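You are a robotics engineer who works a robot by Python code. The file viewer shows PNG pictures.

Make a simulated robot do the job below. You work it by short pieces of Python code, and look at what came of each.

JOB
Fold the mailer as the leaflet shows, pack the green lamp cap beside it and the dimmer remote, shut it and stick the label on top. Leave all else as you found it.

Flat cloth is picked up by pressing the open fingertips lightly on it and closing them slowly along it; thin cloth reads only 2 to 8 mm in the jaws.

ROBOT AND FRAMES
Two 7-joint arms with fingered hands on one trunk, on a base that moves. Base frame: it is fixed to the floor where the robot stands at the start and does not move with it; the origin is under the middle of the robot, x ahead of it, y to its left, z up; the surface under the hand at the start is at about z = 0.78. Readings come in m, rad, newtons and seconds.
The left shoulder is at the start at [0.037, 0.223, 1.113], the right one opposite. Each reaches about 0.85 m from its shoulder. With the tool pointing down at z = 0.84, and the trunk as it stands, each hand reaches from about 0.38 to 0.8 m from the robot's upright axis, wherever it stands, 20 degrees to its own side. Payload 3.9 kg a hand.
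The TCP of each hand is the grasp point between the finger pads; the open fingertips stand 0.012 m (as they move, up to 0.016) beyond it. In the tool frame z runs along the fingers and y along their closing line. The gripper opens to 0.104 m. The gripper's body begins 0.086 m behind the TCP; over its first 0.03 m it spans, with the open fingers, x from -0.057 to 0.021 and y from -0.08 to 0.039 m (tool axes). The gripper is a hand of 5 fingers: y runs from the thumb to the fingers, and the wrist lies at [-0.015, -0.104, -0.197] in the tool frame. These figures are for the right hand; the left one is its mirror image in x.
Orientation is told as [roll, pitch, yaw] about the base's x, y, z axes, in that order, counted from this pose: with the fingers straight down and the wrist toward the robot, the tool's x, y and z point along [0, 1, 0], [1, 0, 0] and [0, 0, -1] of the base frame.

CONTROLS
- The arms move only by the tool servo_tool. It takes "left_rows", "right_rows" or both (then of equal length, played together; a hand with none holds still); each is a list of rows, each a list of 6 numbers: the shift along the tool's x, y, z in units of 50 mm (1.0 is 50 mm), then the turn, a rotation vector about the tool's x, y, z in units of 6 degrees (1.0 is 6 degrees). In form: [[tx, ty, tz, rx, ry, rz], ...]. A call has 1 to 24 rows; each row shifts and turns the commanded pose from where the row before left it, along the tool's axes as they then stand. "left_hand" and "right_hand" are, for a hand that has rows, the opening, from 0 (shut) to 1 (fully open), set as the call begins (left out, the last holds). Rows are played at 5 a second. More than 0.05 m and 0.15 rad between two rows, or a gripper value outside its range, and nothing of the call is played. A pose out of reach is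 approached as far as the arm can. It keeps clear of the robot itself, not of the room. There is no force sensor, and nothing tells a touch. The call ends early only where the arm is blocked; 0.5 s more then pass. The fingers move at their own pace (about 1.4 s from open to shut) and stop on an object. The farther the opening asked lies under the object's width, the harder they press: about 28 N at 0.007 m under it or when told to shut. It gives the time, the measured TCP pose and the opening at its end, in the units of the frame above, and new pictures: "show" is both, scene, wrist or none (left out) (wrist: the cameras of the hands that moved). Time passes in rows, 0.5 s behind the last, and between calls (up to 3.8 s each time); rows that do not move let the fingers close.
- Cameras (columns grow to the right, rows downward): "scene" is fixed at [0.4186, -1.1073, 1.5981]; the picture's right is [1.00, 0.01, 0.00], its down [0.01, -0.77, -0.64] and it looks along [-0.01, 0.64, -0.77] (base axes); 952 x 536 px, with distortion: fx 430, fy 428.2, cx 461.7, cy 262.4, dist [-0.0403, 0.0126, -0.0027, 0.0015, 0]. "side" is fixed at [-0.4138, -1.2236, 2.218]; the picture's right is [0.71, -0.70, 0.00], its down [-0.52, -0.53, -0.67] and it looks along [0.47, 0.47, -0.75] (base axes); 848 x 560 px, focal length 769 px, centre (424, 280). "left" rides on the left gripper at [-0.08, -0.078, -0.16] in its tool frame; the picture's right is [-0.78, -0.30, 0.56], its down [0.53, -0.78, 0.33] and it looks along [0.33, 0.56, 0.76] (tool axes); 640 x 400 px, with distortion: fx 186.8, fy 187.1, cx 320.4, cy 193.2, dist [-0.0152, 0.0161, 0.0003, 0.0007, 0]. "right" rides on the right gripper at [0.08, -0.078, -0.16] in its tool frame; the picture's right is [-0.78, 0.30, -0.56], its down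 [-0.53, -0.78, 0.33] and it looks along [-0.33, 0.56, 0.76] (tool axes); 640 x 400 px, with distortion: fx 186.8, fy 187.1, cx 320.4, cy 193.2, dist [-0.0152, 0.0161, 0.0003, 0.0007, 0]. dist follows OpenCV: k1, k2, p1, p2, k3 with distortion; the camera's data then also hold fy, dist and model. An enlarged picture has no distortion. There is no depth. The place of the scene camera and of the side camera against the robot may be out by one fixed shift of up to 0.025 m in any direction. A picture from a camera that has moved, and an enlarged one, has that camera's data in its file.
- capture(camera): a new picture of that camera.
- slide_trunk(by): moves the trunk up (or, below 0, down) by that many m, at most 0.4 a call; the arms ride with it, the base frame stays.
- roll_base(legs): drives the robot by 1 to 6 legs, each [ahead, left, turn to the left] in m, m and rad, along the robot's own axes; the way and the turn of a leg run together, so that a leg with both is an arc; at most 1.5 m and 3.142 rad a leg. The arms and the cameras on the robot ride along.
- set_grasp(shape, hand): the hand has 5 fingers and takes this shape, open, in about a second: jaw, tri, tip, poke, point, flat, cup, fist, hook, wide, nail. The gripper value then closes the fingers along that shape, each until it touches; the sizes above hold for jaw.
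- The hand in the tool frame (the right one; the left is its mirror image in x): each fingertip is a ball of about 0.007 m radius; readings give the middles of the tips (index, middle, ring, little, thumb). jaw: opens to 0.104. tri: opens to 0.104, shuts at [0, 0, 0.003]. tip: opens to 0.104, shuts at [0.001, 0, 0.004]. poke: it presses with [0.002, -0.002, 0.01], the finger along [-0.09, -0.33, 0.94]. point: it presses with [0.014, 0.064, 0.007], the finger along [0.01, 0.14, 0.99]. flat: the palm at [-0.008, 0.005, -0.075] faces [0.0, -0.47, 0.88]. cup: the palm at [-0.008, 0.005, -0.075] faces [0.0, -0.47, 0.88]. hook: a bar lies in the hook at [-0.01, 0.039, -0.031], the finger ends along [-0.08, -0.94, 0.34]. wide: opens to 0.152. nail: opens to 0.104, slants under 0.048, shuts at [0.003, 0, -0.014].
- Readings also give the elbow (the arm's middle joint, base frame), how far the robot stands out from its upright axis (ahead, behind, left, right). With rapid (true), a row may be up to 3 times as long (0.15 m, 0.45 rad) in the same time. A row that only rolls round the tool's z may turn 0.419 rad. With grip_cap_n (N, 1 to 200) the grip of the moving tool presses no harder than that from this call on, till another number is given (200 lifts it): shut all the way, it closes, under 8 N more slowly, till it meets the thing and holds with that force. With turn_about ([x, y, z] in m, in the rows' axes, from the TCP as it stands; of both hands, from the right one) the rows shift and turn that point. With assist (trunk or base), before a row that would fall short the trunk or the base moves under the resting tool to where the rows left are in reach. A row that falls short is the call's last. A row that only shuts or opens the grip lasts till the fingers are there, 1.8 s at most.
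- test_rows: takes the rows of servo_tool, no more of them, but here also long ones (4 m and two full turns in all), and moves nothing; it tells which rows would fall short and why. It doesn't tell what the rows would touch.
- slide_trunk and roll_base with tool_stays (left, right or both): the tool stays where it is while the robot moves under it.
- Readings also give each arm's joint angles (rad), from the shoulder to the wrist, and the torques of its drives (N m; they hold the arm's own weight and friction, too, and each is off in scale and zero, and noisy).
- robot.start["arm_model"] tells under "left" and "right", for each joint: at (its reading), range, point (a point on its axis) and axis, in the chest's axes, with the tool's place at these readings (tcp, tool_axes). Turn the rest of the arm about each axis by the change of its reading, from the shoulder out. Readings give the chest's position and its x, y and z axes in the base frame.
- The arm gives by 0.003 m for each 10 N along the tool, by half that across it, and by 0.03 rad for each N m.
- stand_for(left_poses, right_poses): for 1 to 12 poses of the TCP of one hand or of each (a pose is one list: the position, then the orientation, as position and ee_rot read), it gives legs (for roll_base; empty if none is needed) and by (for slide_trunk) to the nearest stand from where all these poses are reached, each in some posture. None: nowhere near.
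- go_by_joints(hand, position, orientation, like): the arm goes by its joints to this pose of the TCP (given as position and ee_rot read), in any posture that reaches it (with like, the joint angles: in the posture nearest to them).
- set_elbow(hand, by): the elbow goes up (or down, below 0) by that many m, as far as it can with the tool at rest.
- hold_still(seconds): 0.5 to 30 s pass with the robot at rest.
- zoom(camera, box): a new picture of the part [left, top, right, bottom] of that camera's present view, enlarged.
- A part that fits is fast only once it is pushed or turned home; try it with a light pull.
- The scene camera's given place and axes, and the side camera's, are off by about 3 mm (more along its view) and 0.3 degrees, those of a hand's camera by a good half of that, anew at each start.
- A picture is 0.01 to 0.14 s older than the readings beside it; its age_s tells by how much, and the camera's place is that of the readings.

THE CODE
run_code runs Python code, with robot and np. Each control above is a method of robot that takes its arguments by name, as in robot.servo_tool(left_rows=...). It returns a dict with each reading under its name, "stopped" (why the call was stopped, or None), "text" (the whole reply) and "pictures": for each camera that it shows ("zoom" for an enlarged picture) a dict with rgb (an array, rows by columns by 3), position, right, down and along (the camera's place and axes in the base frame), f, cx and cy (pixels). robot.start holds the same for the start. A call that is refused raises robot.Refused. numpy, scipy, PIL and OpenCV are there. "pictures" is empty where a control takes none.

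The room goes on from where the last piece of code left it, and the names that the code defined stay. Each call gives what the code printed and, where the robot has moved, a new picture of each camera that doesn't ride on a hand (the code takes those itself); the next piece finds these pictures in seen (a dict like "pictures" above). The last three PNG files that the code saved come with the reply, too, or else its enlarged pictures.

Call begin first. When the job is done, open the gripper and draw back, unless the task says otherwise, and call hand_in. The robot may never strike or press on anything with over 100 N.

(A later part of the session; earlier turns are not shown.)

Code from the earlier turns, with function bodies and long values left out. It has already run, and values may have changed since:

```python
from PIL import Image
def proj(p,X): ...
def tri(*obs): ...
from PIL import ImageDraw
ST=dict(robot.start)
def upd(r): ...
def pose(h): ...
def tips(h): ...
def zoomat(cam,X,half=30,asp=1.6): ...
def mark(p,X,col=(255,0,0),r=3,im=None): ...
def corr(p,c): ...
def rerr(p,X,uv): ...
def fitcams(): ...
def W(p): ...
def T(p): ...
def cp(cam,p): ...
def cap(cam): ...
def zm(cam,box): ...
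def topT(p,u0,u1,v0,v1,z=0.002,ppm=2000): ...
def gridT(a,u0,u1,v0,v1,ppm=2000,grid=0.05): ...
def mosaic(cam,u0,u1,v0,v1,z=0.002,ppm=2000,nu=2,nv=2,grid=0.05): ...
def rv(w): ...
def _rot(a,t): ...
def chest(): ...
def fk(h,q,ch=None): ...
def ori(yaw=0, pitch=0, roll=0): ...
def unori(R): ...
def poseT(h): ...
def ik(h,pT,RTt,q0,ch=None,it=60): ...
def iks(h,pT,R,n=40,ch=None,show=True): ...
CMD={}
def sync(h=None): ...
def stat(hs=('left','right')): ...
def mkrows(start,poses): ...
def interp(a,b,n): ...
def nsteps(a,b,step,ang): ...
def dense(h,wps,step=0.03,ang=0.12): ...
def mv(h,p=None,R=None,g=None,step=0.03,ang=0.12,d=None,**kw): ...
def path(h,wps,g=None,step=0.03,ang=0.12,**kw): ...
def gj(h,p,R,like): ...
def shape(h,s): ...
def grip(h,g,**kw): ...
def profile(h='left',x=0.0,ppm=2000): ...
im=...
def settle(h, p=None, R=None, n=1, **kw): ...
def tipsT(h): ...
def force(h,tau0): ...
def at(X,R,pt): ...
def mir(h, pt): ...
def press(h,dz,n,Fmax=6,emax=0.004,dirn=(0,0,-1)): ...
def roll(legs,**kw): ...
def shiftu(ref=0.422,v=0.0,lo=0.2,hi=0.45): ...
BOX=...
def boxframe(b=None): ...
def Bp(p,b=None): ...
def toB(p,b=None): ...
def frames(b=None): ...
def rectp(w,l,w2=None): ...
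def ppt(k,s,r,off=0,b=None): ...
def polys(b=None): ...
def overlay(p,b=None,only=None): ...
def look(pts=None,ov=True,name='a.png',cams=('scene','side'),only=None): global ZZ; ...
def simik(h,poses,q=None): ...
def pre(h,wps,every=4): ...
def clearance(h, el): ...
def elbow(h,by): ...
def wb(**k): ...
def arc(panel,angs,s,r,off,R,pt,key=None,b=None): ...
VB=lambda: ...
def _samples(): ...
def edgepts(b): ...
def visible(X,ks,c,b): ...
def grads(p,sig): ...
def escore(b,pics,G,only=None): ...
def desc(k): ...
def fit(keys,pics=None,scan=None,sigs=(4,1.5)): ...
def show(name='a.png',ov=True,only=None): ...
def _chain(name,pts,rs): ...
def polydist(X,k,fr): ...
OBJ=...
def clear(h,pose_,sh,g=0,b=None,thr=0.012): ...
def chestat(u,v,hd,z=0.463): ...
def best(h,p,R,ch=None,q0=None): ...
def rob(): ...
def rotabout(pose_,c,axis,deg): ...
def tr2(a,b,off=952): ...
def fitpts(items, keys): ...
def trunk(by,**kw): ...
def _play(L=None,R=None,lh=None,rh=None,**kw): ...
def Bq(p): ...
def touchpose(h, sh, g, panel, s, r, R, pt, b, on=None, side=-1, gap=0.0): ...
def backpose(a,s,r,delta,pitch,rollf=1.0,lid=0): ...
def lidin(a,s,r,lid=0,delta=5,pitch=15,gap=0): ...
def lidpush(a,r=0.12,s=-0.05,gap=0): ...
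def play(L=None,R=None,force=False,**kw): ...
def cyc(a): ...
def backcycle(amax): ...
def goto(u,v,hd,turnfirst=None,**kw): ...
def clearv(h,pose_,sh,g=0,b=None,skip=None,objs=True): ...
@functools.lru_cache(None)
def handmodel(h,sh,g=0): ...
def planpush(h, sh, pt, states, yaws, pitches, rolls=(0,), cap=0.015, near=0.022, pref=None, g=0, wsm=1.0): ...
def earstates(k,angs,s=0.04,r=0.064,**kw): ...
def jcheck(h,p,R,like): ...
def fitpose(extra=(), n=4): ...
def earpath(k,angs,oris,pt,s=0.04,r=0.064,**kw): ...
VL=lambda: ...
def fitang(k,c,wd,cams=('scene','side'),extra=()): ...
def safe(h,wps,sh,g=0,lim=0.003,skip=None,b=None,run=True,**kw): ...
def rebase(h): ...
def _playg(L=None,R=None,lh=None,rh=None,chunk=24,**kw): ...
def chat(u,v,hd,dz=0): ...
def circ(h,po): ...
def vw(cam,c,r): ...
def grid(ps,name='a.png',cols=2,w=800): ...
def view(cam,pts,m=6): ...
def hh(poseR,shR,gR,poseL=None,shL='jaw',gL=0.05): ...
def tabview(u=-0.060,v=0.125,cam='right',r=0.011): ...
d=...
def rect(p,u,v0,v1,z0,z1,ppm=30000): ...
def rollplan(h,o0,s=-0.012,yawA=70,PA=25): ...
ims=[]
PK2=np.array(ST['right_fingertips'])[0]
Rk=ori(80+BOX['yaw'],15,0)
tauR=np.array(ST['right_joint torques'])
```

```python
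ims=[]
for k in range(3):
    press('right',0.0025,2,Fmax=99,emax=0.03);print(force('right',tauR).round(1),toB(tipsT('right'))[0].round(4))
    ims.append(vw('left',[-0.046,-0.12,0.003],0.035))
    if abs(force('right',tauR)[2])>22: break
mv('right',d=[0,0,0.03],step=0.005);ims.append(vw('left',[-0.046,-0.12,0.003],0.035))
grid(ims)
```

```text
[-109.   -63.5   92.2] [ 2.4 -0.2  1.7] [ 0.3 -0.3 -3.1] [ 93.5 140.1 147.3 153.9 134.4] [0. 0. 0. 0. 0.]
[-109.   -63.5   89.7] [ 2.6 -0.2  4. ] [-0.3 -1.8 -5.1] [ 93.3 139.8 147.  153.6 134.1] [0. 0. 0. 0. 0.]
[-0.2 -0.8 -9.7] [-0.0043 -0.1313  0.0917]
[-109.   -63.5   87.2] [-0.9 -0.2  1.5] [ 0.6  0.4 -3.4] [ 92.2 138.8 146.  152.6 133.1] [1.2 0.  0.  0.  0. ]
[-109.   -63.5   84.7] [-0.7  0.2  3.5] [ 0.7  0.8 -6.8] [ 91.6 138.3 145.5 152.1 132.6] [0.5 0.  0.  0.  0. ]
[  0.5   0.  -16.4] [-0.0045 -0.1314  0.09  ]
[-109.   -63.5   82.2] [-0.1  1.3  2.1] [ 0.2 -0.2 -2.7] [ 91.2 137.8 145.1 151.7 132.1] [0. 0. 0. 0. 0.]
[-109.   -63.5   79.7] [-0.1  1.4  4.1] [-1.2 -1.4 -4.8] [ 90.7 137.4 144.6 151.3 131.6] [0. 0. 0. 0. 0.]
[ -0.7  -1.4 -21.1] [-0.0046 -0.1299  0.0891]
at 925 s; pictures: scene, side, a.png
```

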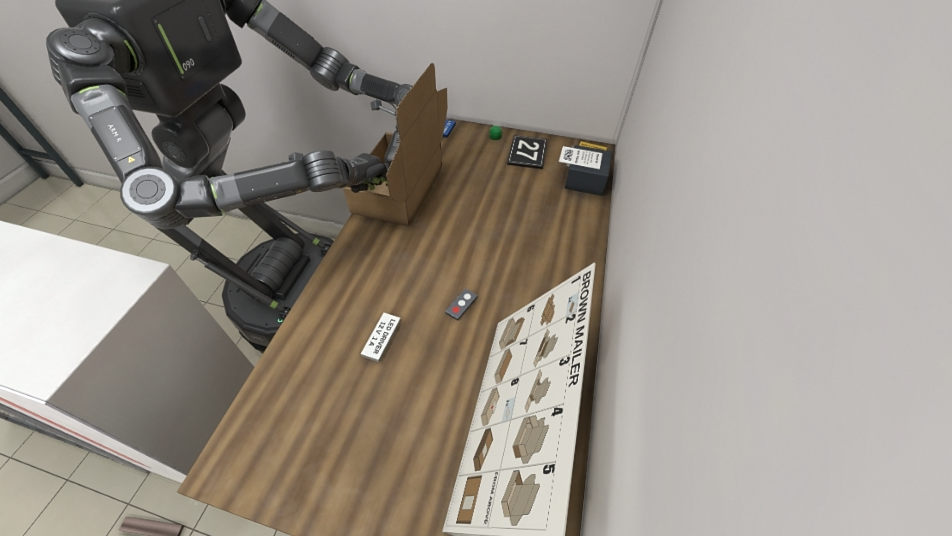

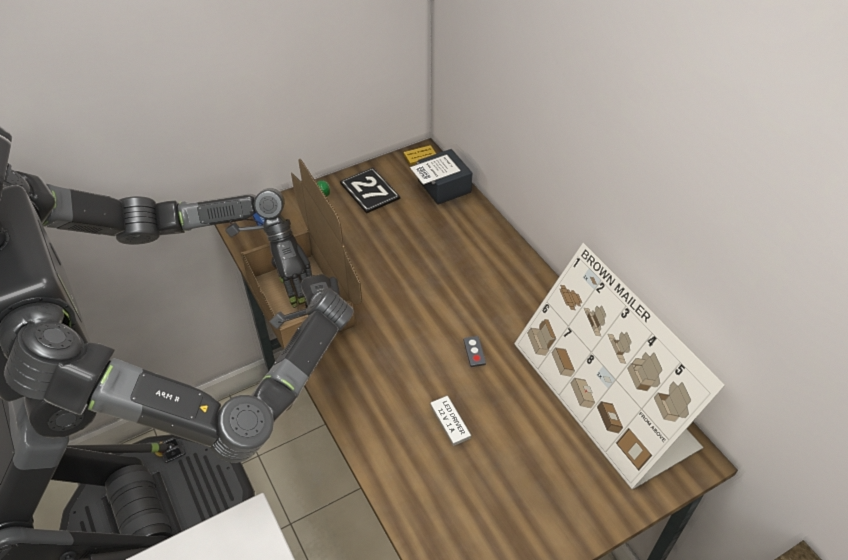

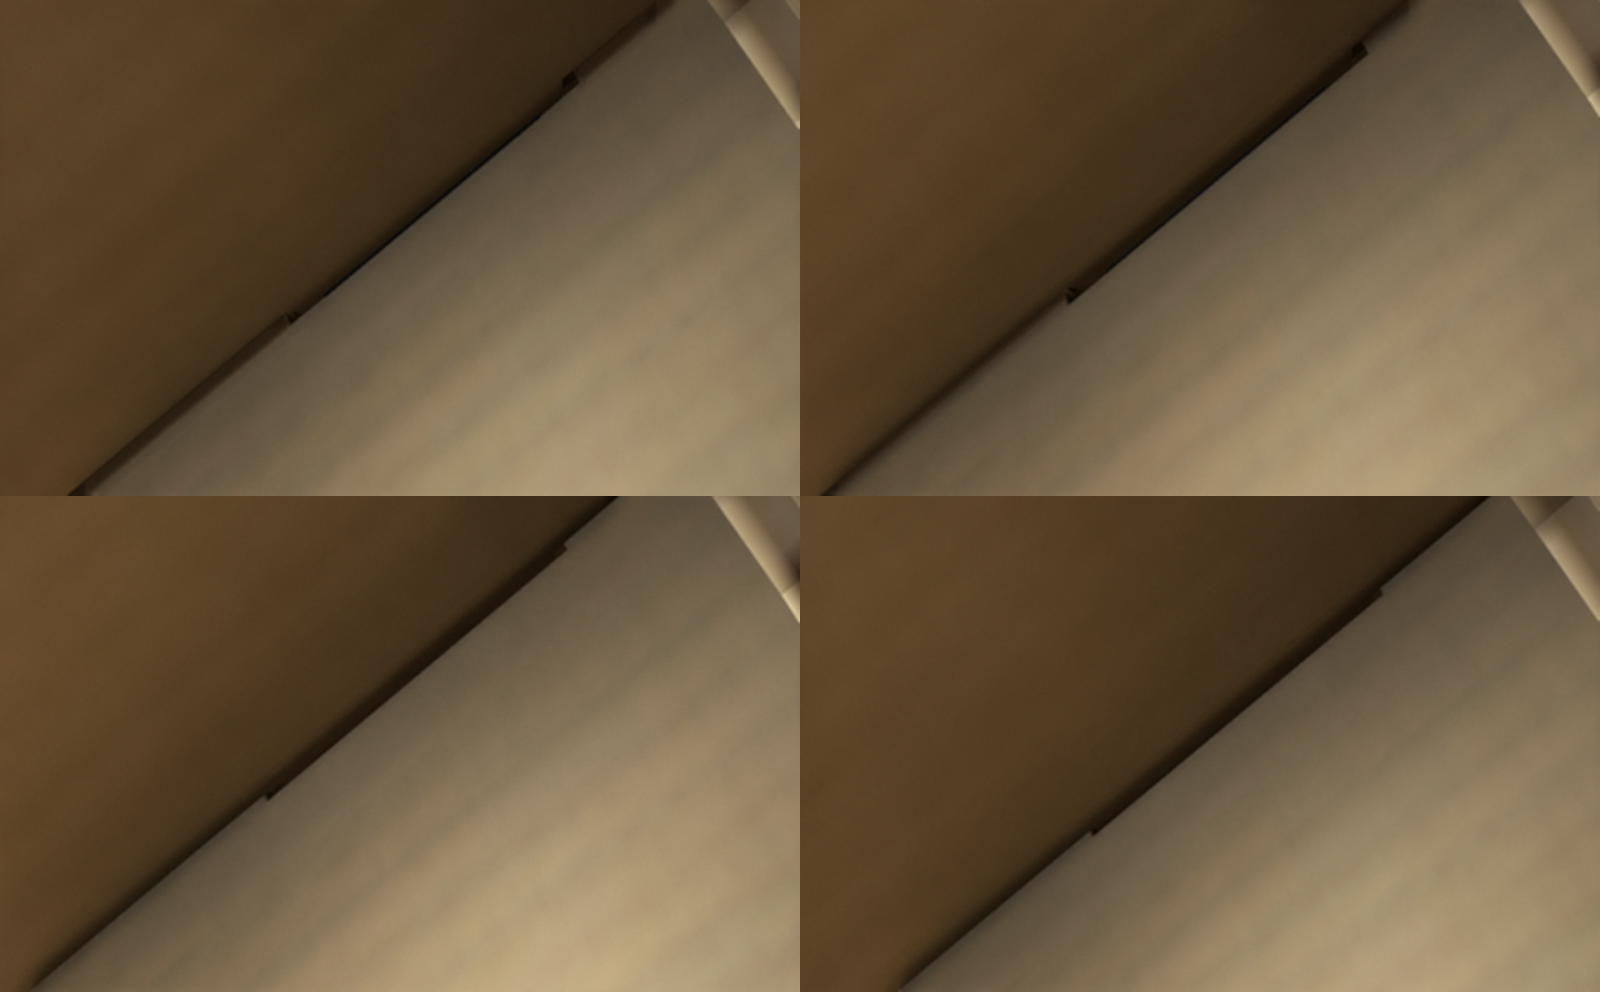

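```python
BOX.update(oR=90,sR=95,iR=85)
mv('left',d=[0,0,0.02],step=0.005)
safe('right',[(CMD['right'][0]+[-0.02,-0.03,0.05],Rk),(np.array([-0.15,-0.25,0.18]),ori(40,10,0))],'poke',chunk=3)
safe('left',[(Bq([-0.02,0.035,0.14]),ori(-90,0,0)),(np.array([-0.16,0.2,0.17]),ori(-55,10,0))],'jaw',0.7,chunk=3)
look();fitpose(['F','B']);show();stat()
grid([vw('side',[0,0.126,0.03],0.08),view('scene',[[0.14,-0.33,0],[0.23,-0.21,0.02]]),view('side',[[0.14,-0.33,0],[0.23,-0.21,0.02],[0.23,-0.33,0],[0.14,-0.21,0]]),view('scene',[[0.07,0.36,0],[0.15,0.44,0.06]])],name='b.png')
```

```text
pose {'u': -0.1015, 'v': 0.0685, 'yaw': -2.3, 'F': 90.2, 'B': 90.3} 420
l p[-0.162   0.2     0.1716] o[-55.1  10.1   0.1] w0.0738 el[-0.47  0.34  0.17] q[ 0.41  0.32  0.04  1.89  0.97 -1.66 -0.62] err[-2.   0.   1.6] 0.2deg
r p[-0.149  -0.2499  0.1804] o[40.1 10.3  0.2] w0.0001 el[-0.5  -0.52  0.38] q[ 0.97  1.22 -1.11  1.91  1.41 -0.7  -0.09] err[1.  0.1 0.4] 0.4deg
at 935 s; pictures: scene, side, a.png, b.png
```

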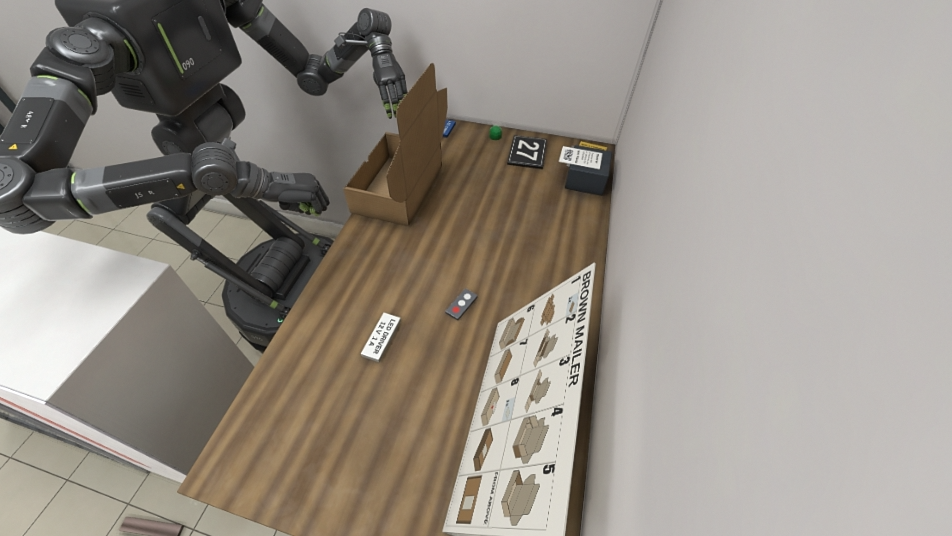

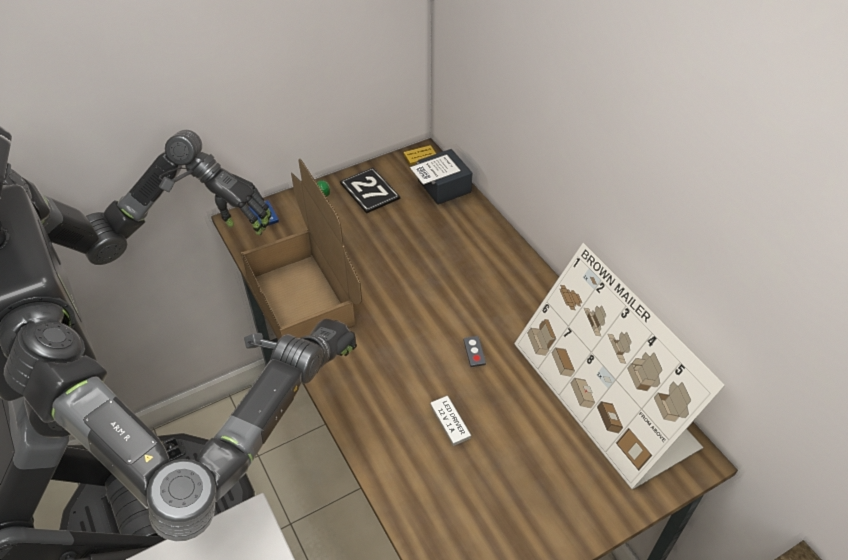

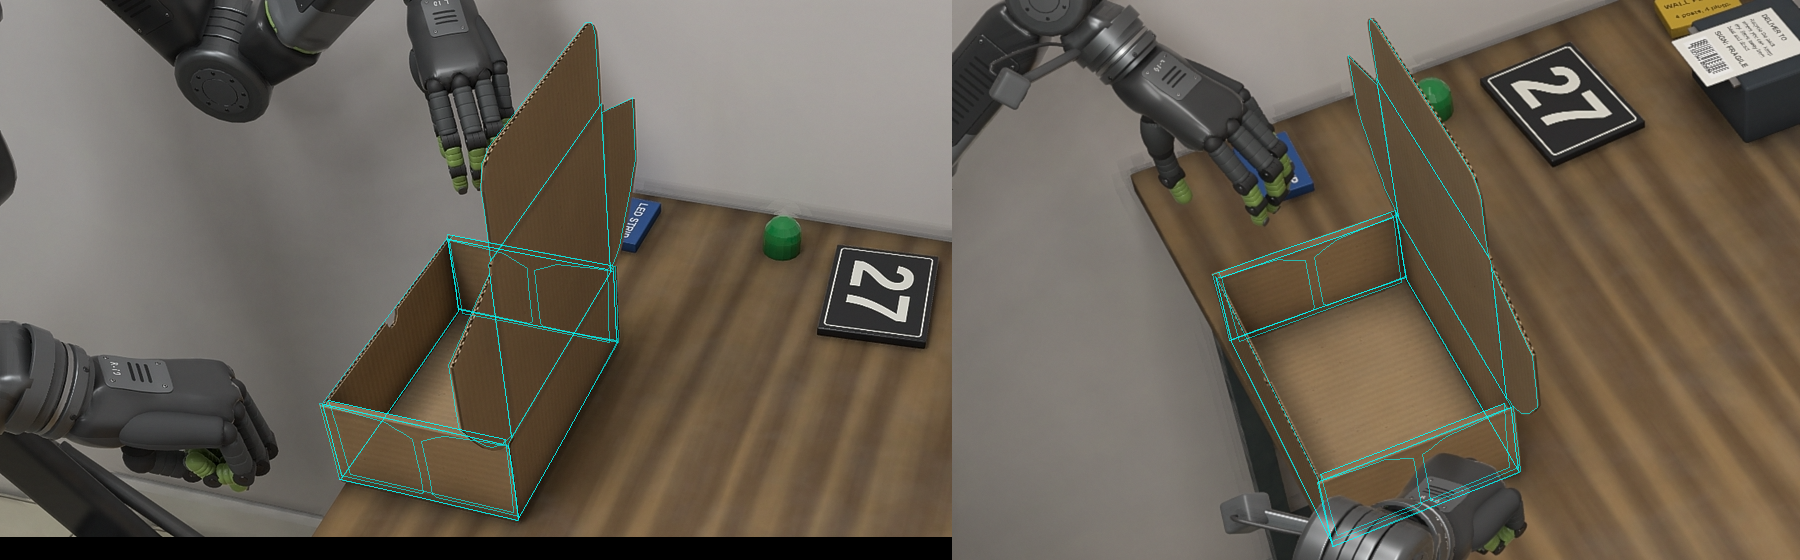

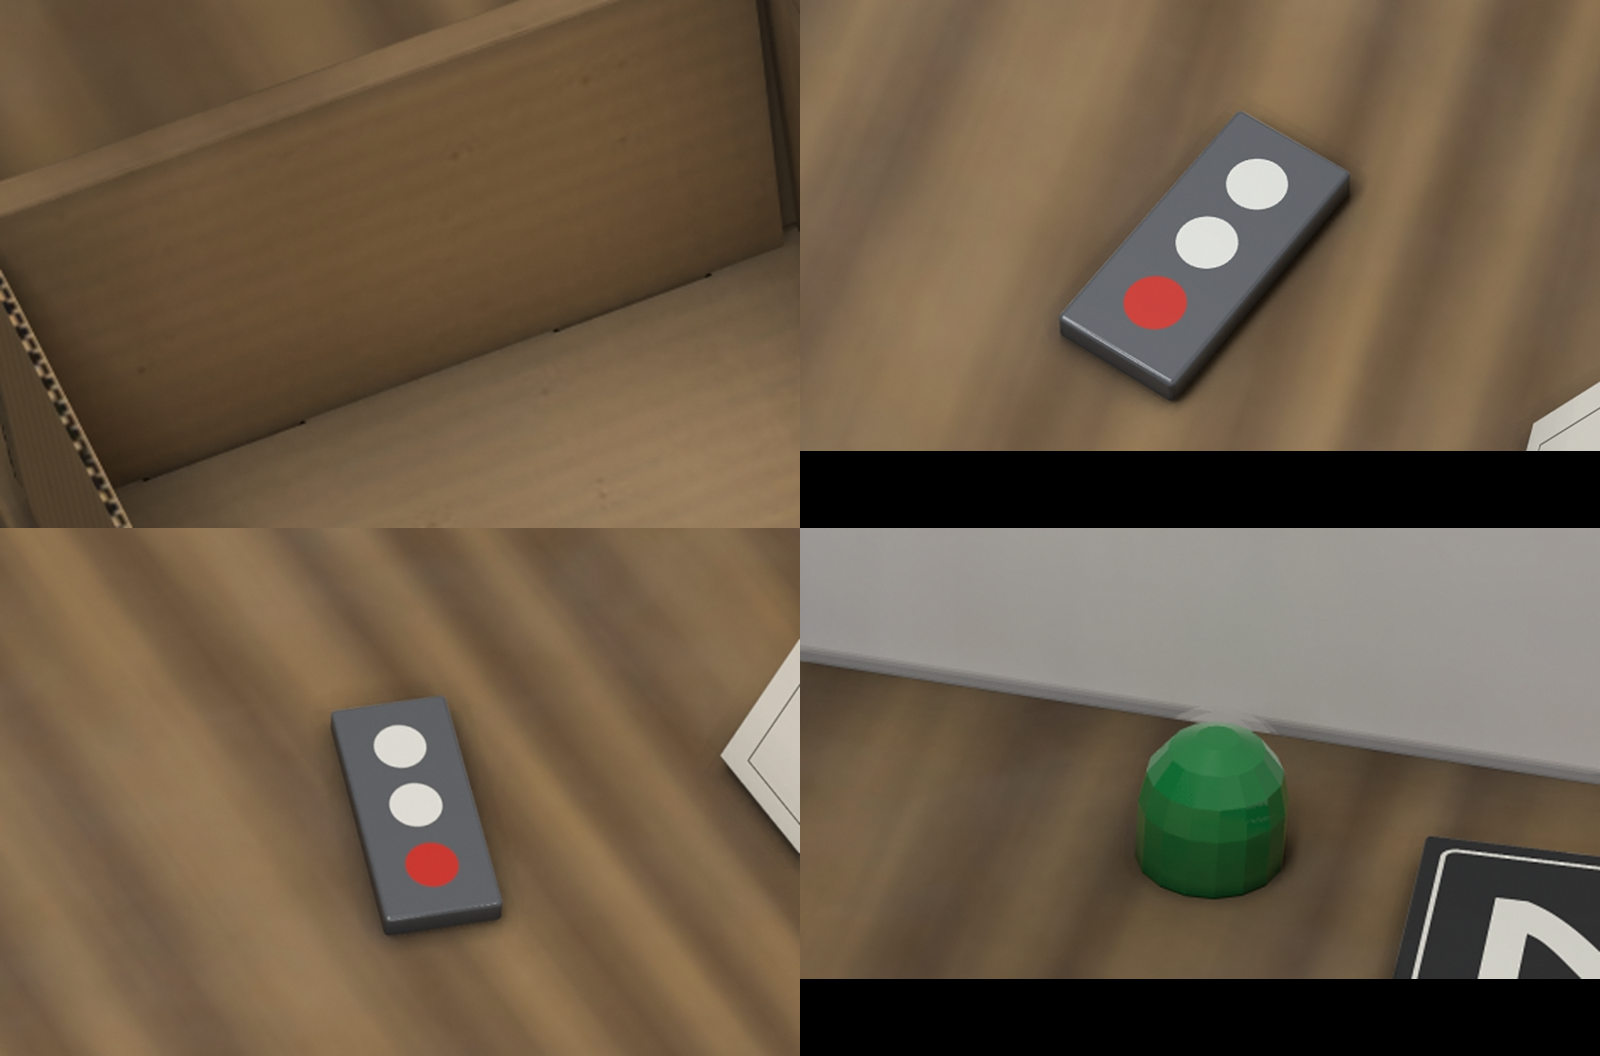

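```python
from scipy import ndimage as ndi
def blobs(p,mask,n):
    l,k=ndi.label(mask);a=ndi.sum(mask,l,range(1,k+1));o=np.argsort(-a)[:n]+1
    return [np.array(ndi.center_of_mass(l==i))[::-1] for i in o]
pts=[[0.15,-0.32,0],[0.22,-0.22,0.02],[0.22,-0.32,0],[0.15,-0.22,0]]
Z={c:view(c,pts,m=0) for c in('scene','side')};C={}
for c,p in Z.items():
    a=p['rgb'].astype(int);red=(a[...,0]>150)&(a[...,1]<90);wh=(a.min(2)>180)
    r_=blobs(p,red,1)[0];ws=[w for w in blobs(p,wh,3) if np.linalg.norm(w-r_)<200];ws.sort(key=lambda w:np.linalg.norm(w-r_));C[c]=[r_]+ws[:2]
X=[]
for i in range(3):
    x,e=tri((Z['scene'],C['scene'][i]),(Z['side'],C['side'][i]));X.append(T(x));print(T(x).round(4),np.round(e,4))
X=np.array(X);REM=X[1].copy();dr=X[2]-X[0];print('axis',np.degrees(np.arctan2(dr[1],dr[0])))
a=topT(Z['scene'],0.13,0.24,-0.33,-0.21,REM[2],4000)
capz=view('scene',[[0.09,0.38,0],[0.14,0.42,0.05]],m=0);capz2=view('side',[[0.09,0.38,0],[0.14,0.42,0.05]],m=0)
def ring(p,c,r,z):
    t=np.linspace(0,2*np.pi,40);return [tuple(x) for x in proj(p,W(np.c_[c[0]+r*np.cos(t),c[1]+r*np.sin(t),np.full(40,z)]))]
im=Image.fromarray(capz['rgb']);d=ImageDraw.Draw(im)
for z_,r_ in((0,0.02),(0.025,0.02),(0.048,0.005)): d.line(ring(capz,(0.113,0.40),r_,z_),fill=(0,255,255))
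grid([np.array(gridT(a,0.13,0.24,-0.33,-0.21,4000,0.01)),np.array(im),capz2],w=900)
```

```text
[ 0.1778 -0.297   0.0106] [0.0001 0.0001]
[ 0.1854 -0.2759  0.0106] [0.0001 0.0001]
Traceback (most recent call last):
  File "code164", line 13, in <module>
    x,e=tri((Z['scene'],C['scene'][i]),(Z['side'],C['side'][i]));X.append(T(x));print(T(x).round(4),np.round(e,4))
                        ~~~~~~~~~~^^^
IndexError: list index out of range
at 935 s; pictures: 1316_zoom.png, 1317_zoom.png
```

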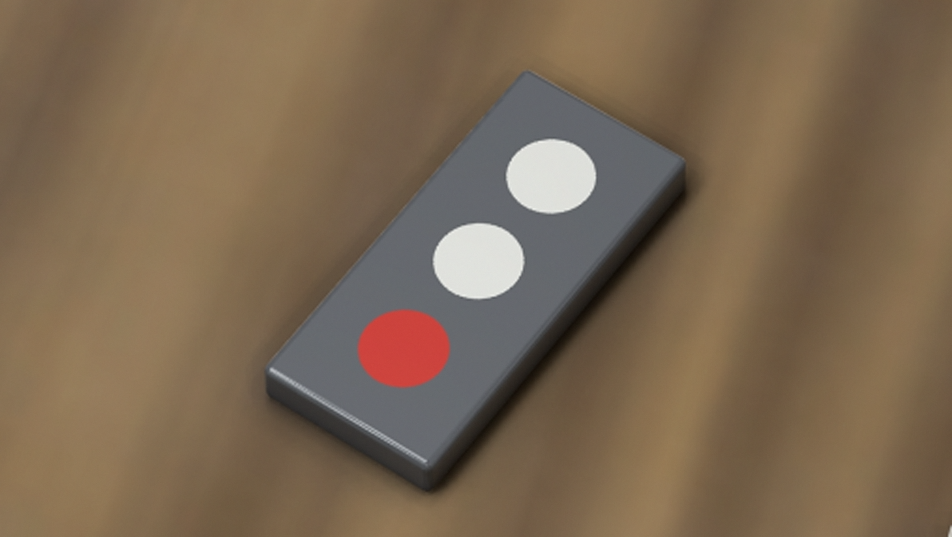

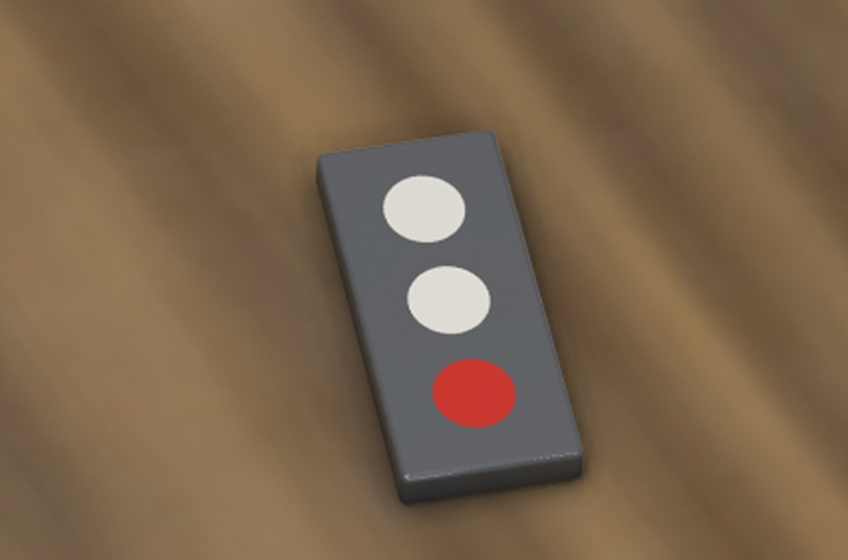

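```python
REM=np.array([0.1854,-0.2759,0.0106]);yb=BOX['yaw']
grip('left',0.4)
safe('left',[(Bq([-0.02,0.0,0.14]),ori(-90+yb,0,0)),(Bq([-0.012,-0.03,0.04]),ori(-90+yb,0,0))],'jaw',0.4,chunk=3)
shape('right','tri');grip('right',0.6)
mv('right',[-0.17,-0.27,0.17],ori(10,5,0),chunk=3)
goto(-0.52,-0.02,0,tool_stays='left');stat()
goto(-0.43,-0.02,0,tool_stays='left');stat()
wps=[(np.array([0.12,-0.29,0.13]),ori(-5,0,0)),(np.r_[REM[:2],0.06],ori(-19.8,0,0))]
pre('right',wps+[(np.r_[REM[:2],0.01],ori(-19.8,0,0))])
```

```text
None robot at [-0.5151 -0.0202] 0.1
l p[-0.1141  0.0379  0.0417] o[-92.5  -0.1   0.1] w0.0417 el[-0.34  0.3   0.17] q[ 0.48  0.33 -0.58  1.64  1.08 -1.49 -0.96] err[ 0.6 -1.1  1.7] 0.3deg
r p[-0.0642 -0.2987  0.1699] o[10.1  5.2 -0. ] w0.0626 el[-0.4  -0.54  0.37] q[ 0.9   1.23 -1.08  2.12  0.79 -0.99  0.82] err[0. 0. 0.] 0.0deg
None robot at [-0.4293 -0.0199] -0.1
l p[-0.1136  0.0379  0.0416] o[-92.5  -0.2   0.1] w0.0417 el[-0.32  0.33  0.15] q[ 0.29  0.43 -0.6   1.96  1.02 -1.48 -0.82] err[ 1.1 -1.1  1.6] 0.3deg
r p[ 0.0204 -0.2985  0.1697] o[10.1  5.2 -0. ] w0.0626 el[-0.31 -0.54  0.37] q[ 0.9   1.23 -1.08  2.12  0.79 -0.99  0.82] err[0. 0. 0.] 0.0deg
0 [ 0.92  1.14 -1.08  2.02  0.77 -1.04  0.84] e0.000 el [-0.29 -0.53  0.36] wr [-0.07 -0.32  0.35]
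4 [ 0.98  0.8  -1.11  1.59  0.66 -1.17  0.95] e0.000 el [-0.21 -0.46  0.31] wr [ 0.03 -0.29  0.31]
8 [ 0.96  0.56 -1.15  1.21  0.5  -1.08  1.09] e0.000 el [-0.18 -0.4   0.28] wr [ 0.08 -0.25  0.23]
9 [ 0.93  0.53 -1.16  1.14  0.47 -1.02  1.1 ] e0.000 el [-0.18 -0.39  0.27] wr [ 0.08 -0.25  0.21]
at 949 s; pictures: scene, side
```

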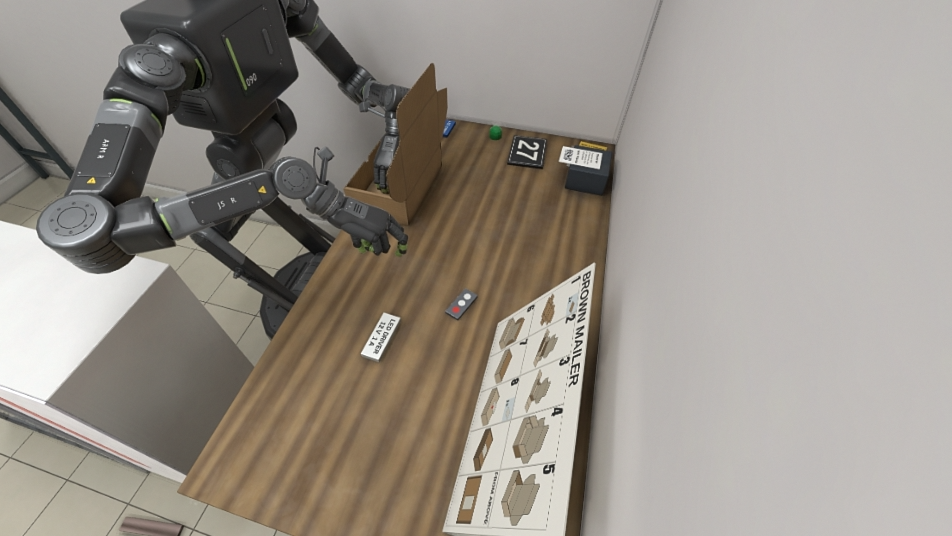

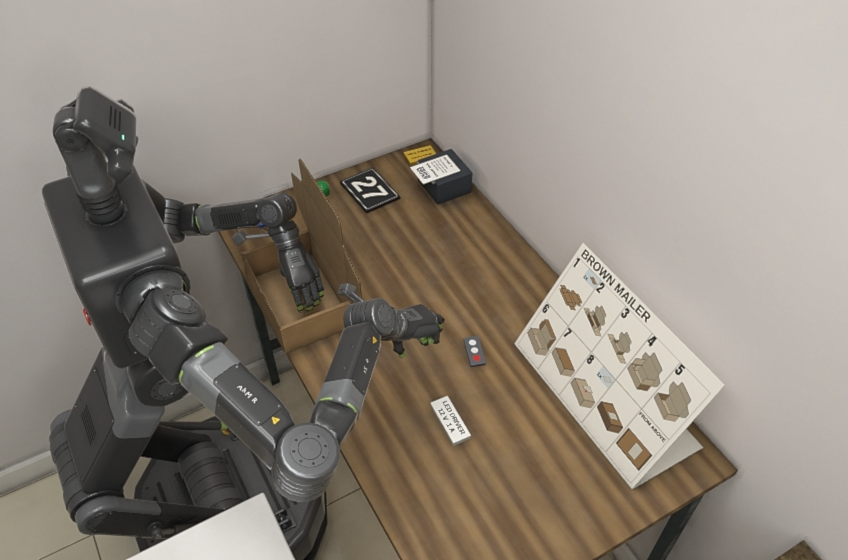

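```python
safe('right',wps,'jaw',0.6,chunk=4)
rebase('right');Rr=ori(-19.8,0,0)
print(np.array(ST['right_fingertips']).round(4))
cen=np.r_[REM[:2],0]+Rr@np.array([0.001,0,0])
mv('right',cen+[0,0,0.028],Rr,step=0.012);stat(['right']);print(tipsT('right').round(4))
def mark(p,X,r=4,col=(255,0,255)):
    im=Image.fromarray(p['rgb'].astype(np.uint8));d=ImageDraw.Draw(im)
    for x,y in proj(p,W(np.atleast_2d(X))): d.ellipse([x-r,y-r,x+r,y+r],outline=col,width=2)
    return np.array(im)
pts=[[0.13,-0.33,0],[0.24,-0.22,0.05],[0.24,-0.33,0],[0.13,-0.22,0]]
grid([mark(view(c,pts,m=0),np.vstack([REM,tipsT('right')])) for c in('scene','side','right')])
```

```text
rebase right [-0.   0.9  0.6] [0.01 0.03 0.35]
[[ 0.0083  0.0379  0.004 ]
 [-0.0099  0.0377  0.0037]
 [-0.0251 -0.0069 -0.0547]
 [-0.0363 -0.009  -0.0619]
 [ 0.0004 -0.0388  0.0032]]
r p[ 0.1862 -0.274   0.0285] o[-20.   -0.1  -0.1] w0.0626 el[-0.18 -0.39  0.28] q[ 0.94  0.54 -1.13  1.19  0.48 -1.08  1.09] err[0.5 0.9 0.5] 0.3deg
[[ 0.2247 -0.2792  0.0244]
 [ 0.2183 -0.2962  0.0247]
 [ 0.1713 -0.2952  0.0832]
 [ 0.1655 -0.305   0.0905]
 [ 0.1499 -0.2604  0.0254]]
at 955 s; pictures: scene, side, a.png
```

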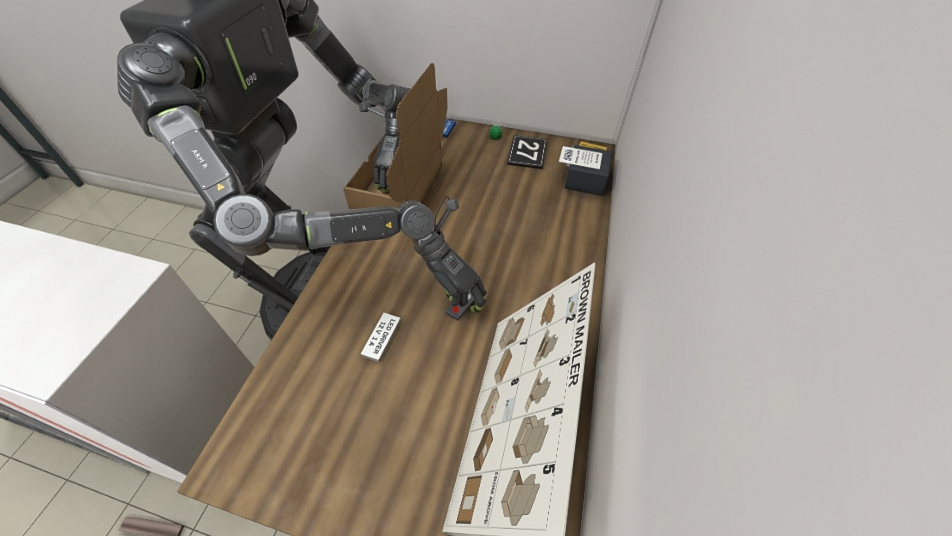

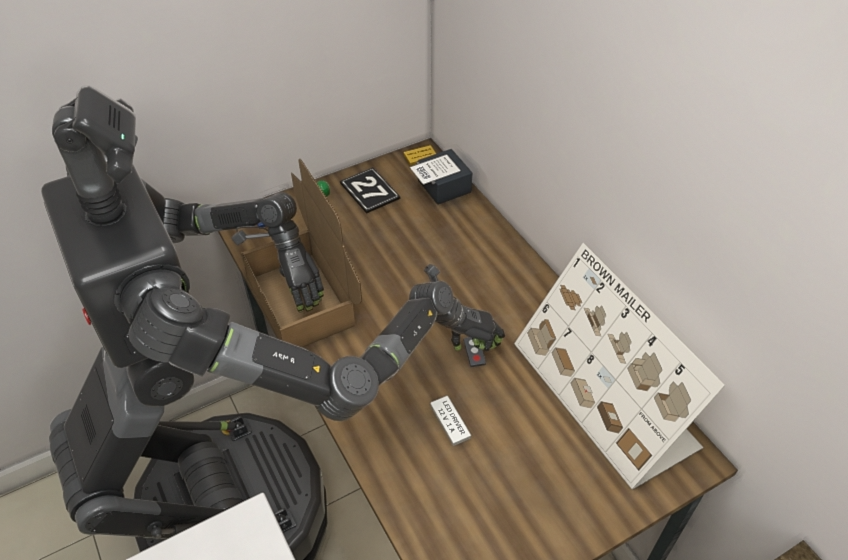

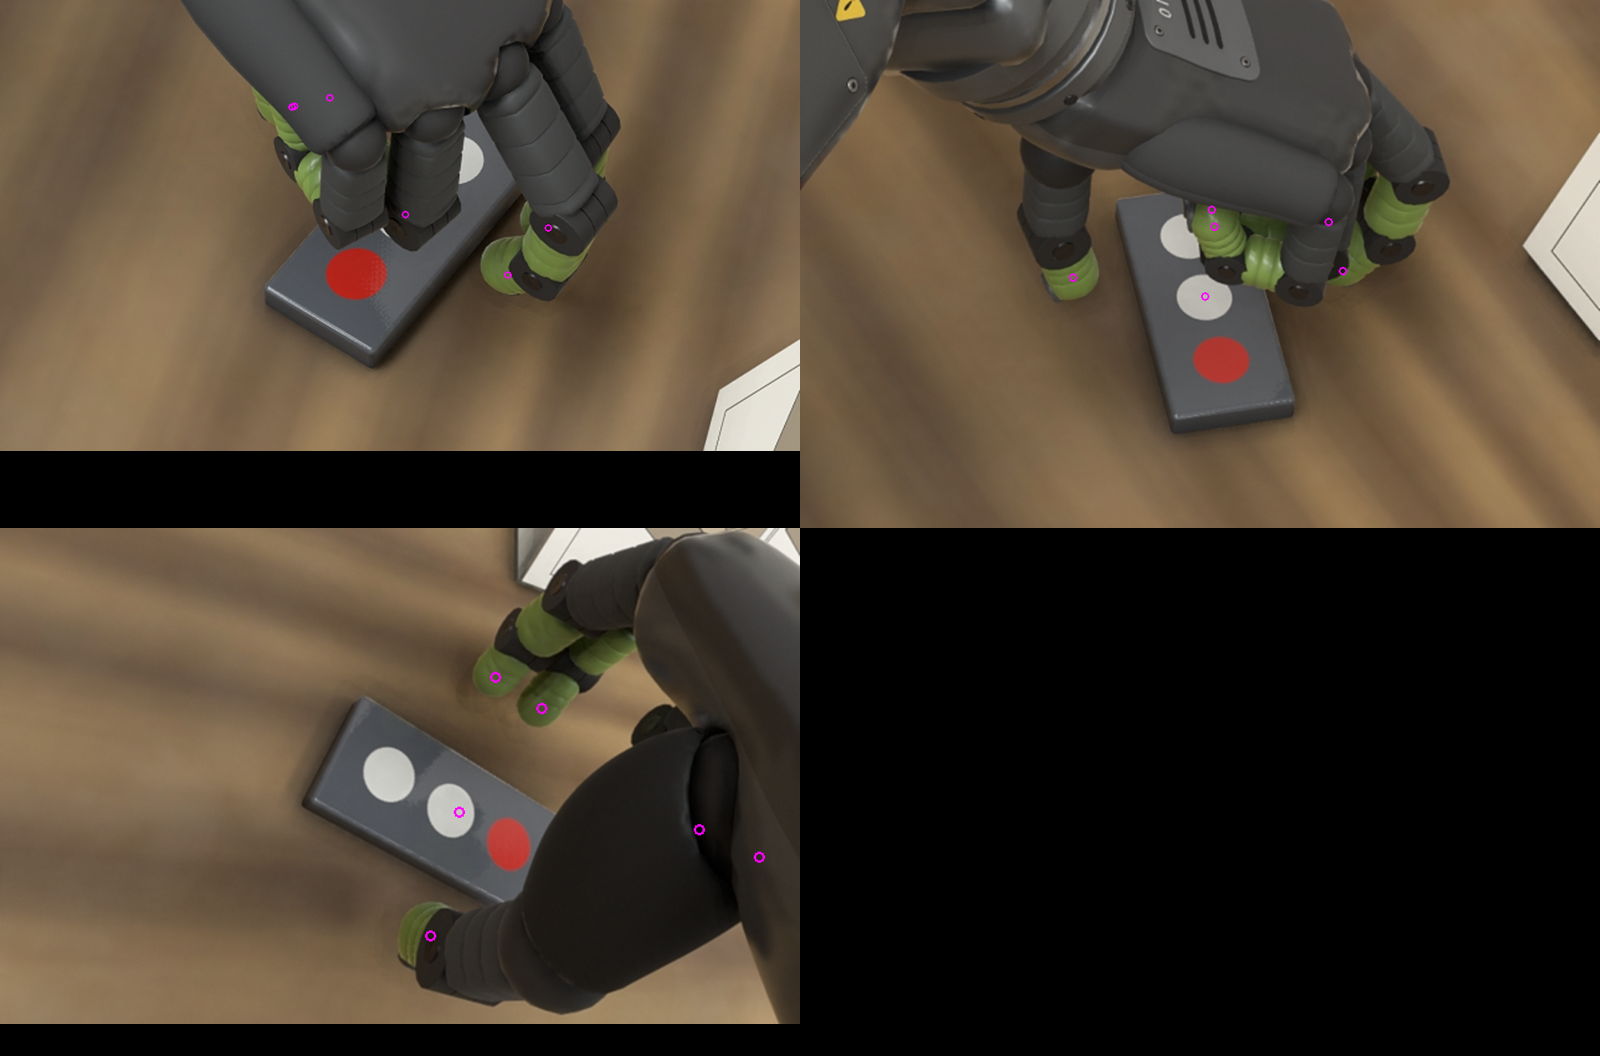

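```python
mv('right',cen+[0,0,0.0145],Rr,step=0.007,g=0.5)
press('right',0.0015,5,Fmax=2.2,emax=0.0025)
zc=poseT('right')[0][2];print(zc)
mv('right',cen+[0,0,min(zc,0.011)+0.0003],Rr)
mv('right',g=0,grip_cap_n=12);mv('right');print(ST['right_width'],tipsT('right')[[0,1,4]].round(4))
mv('right',d=[0,0,0.03],step=0.008);print(ST['right_width'])
pts=[[0.13,-0.33,0],[0.24,-0.22,0.07],[0.24,-0.33,0],[0.13,-0.22,0]]
grid([view(c,pts,m=0) for c in('scene','right')])
```

```text
[ 185.7 -275.    13. ] [-0.3  0.2  0.6] [ 1.  -0.1 -1.3] [10.5 11.2 69.2 75.7 11.8] [0. 0. 0. 0. 0.]
[ 185.7 -275.    11.5] [-0.7  0.2 -0.5] [ 1.9 -0.3 -1.9] [ 7.9  8.6 66.6 73.1  9.2] [0. 0. 0. 0. 0.]
[ 185.7 -275.    10. ] [-0.4  0.4 -1. ] [-2.8 -1.   1.5] [ 5.9  6.6 64.6 71.   7.2] [0. 0. 0. 0. 0.]
[ 185.7 -275.     8.5] [ 0.8 -0.1 -1. ] [-1.1 -0.1  0. ] [ 4.4  5.1 63.1 69.6  5.7] [0. 0. 0. 0. 0.]
[ 185.7 -275.     7. ] [0.5 0.2 0.4] [-3.2 -0.5 -0.3] [ 4.4  5.1 63.  69.4  5.5] [0. 0. 0. 0. 0.]
0.008299999999999972
0.03 [[ 0.2109 -0.2757  0.0044]
 [ 0.2054 -0.2928  0.0044]
 [ 0.1651 -0.268   0.0054]]
0.0298
at 963 s; pictures: scene, side, a.png
```

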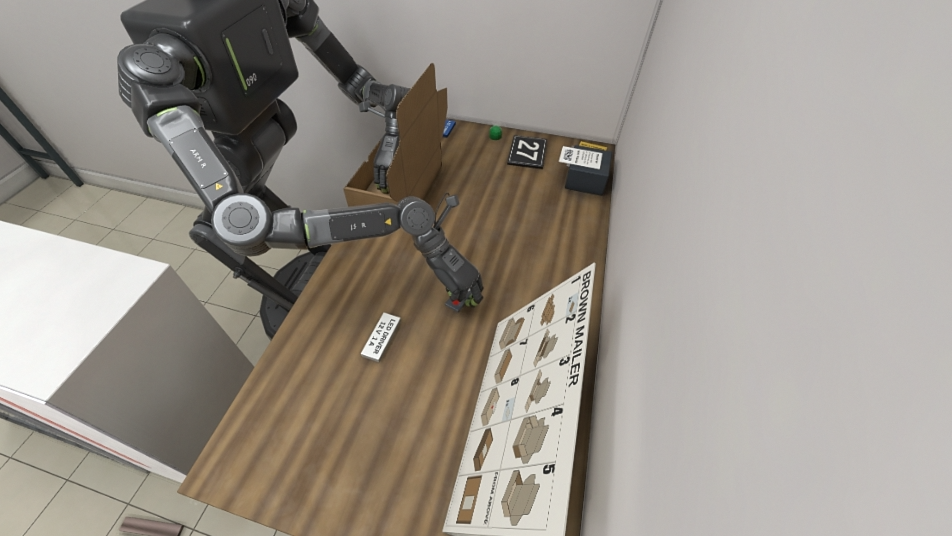

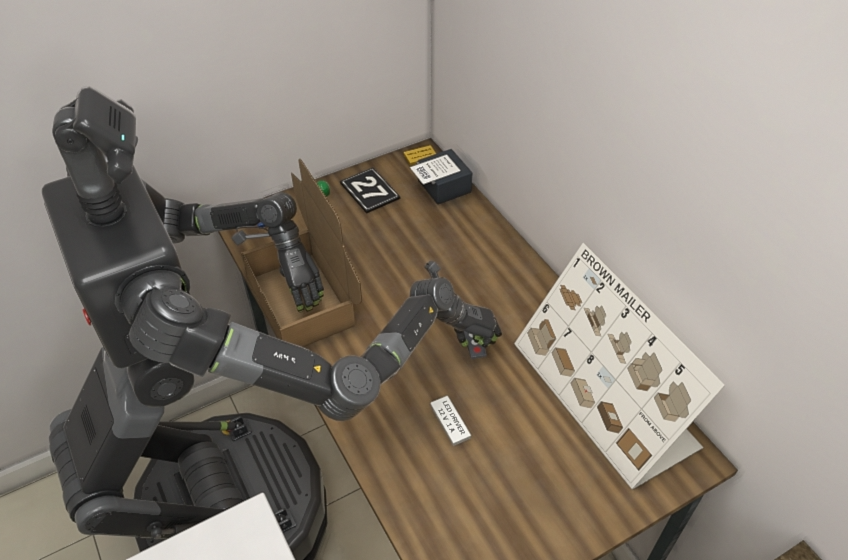

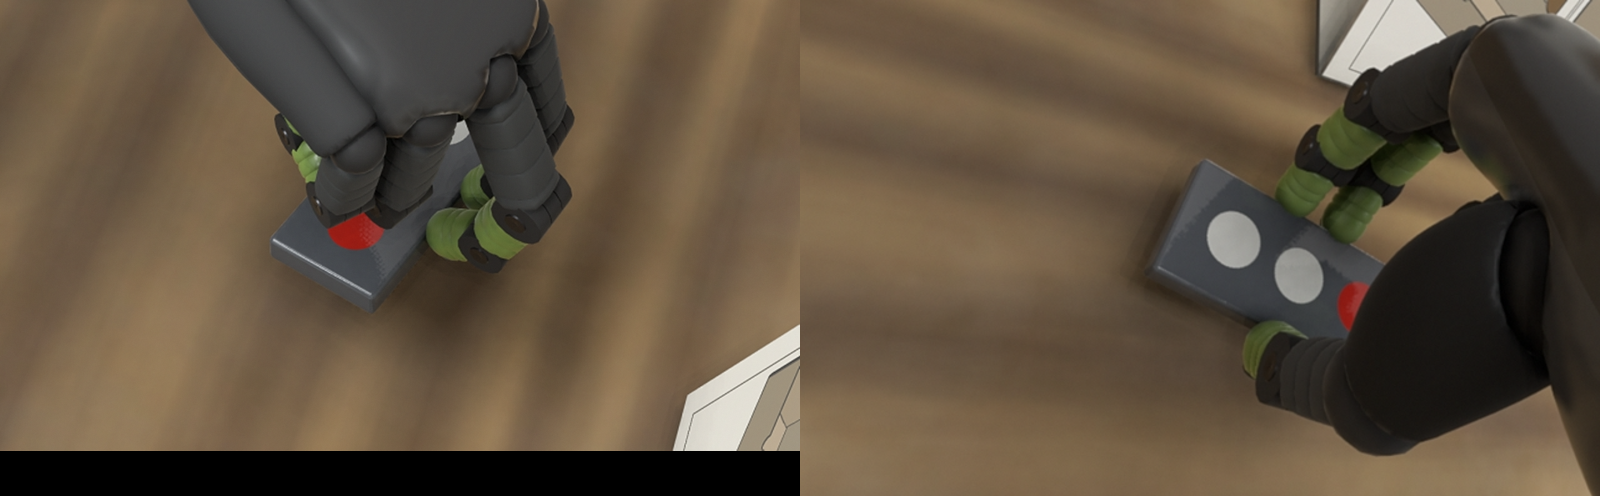

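```python
OBJ.pop('remote',None)
wps=[(np.array([0.16,-0.3,0.12]),ori(-10,0,0)),(np.array([0.03,-0.38,0.13]),ori(25,0,0)),(np.array([-0.06,-0.4,0.13]),ori(45,0,0))]
pre('right',wps);safe('right',wps,'jaw',0.3,chunk=4,step=0.025);print(ST['right_width'])
rebase('left')
Rl=ori(-90,12,0)
nm,P,r=handmodel('left','jaw',0.7);MT=P[list(nm).index('middle_tip')]
grip('left',0.7)
p0=at(Bq([0.012,-0.108,0.032]),Rl,MT);print(clear('left',p0,'jaw',0.7,thr=0.02))
safe('left',[p0],'jaw',0.7,step=0.015,chunk=4)
print(toB(tipsT('left')).round(3))
path('left',[(CMD['left'][0]+[0.004,-0.008-0.10,0],Rl)],step=0.014,chunk=4);mv('left',d=[0,0.02,0.005])
BOX['v']-=0.1;look();fit(['u','v','yaw'],scan={'v':0.015,'u':0.01});fitpose(['F','B']);show();stat()
```

```text
0 [ 0.97  0.63 -1.13  1.32  0.55 -1.12  1.03] e0.000 el [-0.19 -0.42  0.29] wr [ 0.07 -0.27  0.26]
4 [ 0.96  0.96 -1.08  1.64  0.84 -1.02  0.68] e0.000 el [-0.25 -0.5   0.33] wr [ 0.01 -0.34  0.32]
8 [ 0.87  1.3  -1.09  1.79  1.33 -0.76  0.03] e0.000 el [-0.33 -0.55  0.38] wr [-0.06 -0.44  0.33]
12 [ 0.76  1.55 -1.12  1.9   1.84 -0.66 -0.67] e0.000 el [-0.4  -0.57  0.43] wr [-0.12 -0.48  0.33]
0.0298
rebase left [ 1.4 -1.1  1.4] [ 0.2  -0.12 -0.22]
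iR/middle:0 eBR/middle:6 base/thumb_tip:7 table/thumb_tip:8 sR/middle:9 oR/middle:9 eFR/middle:14
[17.  9.  0.]
iR/middle:0 eBR/middle:6 base/thumb_tip:7 table/thumb_tip:8 sR/middle:9 oR/middle:9
Traceback (most recent call last):
  File "code168", line 10, in <module>
    safe('left',[p0],'jaw',0.7,step=0.015,chunk=4)
    ~~~~^^^^^^^^^^^^^^^^^^^^^^^^^^^^^^^^^^^^^^^^^^
  File "code88", line 6, in safe
    i=int(np.argmin(np.where(ok,9,cl)));print(np.round(cl*1000));print(clear(h,dense(h,wps,0.02,0.1)[i],sh,g,b));raise RuntimeError('path not clear')
                                                                                                                 ^^^^^^^^^^^^^^^^^^^^^^^^^^^^^^^^^^^^
RuntimeError: path not clear
at 972 s; pictures: scene, side
```

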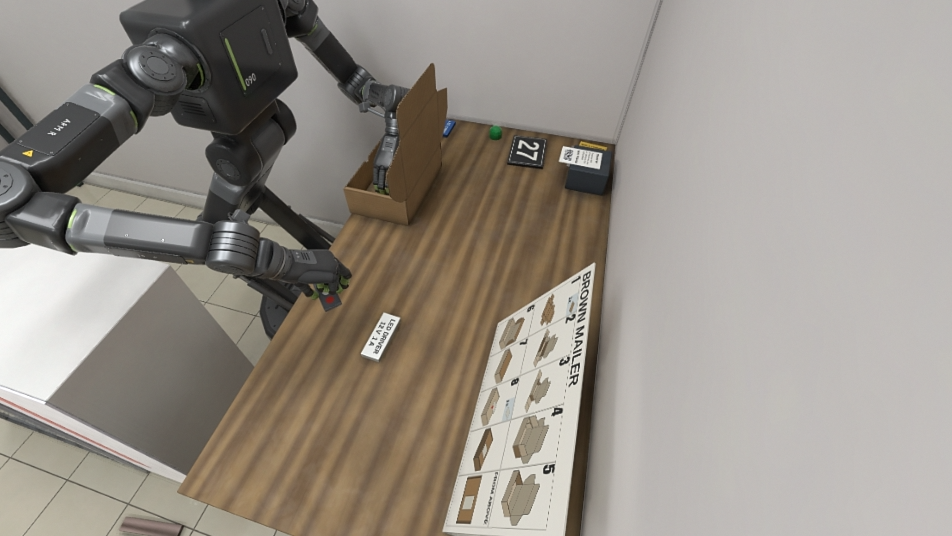

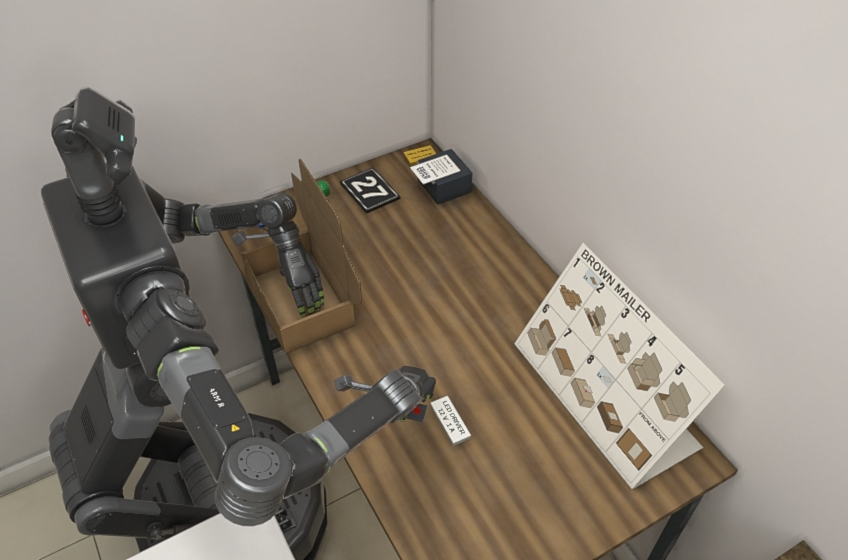

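```python
stat(['right'])
p0=at(Bq([0.012,-0.101,0.032]),Rl,MT)
safe('left',[p0],'jaw',0.7,step=0.015,chunk=4)
path('left',[(CMD['left'][0]+[0.004,-0.007-0.10,0],Rl)],step=0.014,chunk=4);mv('left',d=[0,0.02,0.005])
BOX['v']-=0.1;look();fit(['u','v','yaw'],scan={'v':0.015,'u':0.01});fitpose(['F','B']);show();stat()
```

```text
r p[-0.0603 -0.4007  0.131 ] o[44.8  0.2 -0.3] w0.0297 el[-0.4  -0.57  0.43] q[ 0.73  1.56 -1.08  1.92  1.82 -0.66 -0.65] err[-0.3 -0.7  1. ] 0.4deg
fit {'u': -0.1029, 'v': -0.03, 'yaw': 0.8} 320
pose {'u': -0.1038, 'v': -0.0305, 'yaw': 1.1, 'F': 90.4, 'B': 89.9} 344
l p[-0.1022 -0.076   0.0307] o[-89.9  11.8  -0. ] w0.0732 el[-0.3   0.28  0.14] q[ 0.33  0.26 -0.73  1.77  1.02 -1.21 -0.81] err[-1.6  0.6 -0.9] 0.2deg
r p[-0.0602 -0.4009  0.131 ] o[44.8  0.3 -0.3] w0.0242 el[-0.4  -0.57  0.43] q[ 0.73  1.56 -1.08  1.92  1.82 -0.66 -0.65] err[-0.2 -0.9  1. ] 0.5deg
at 977 s; pictures: scene, side, a.png
```

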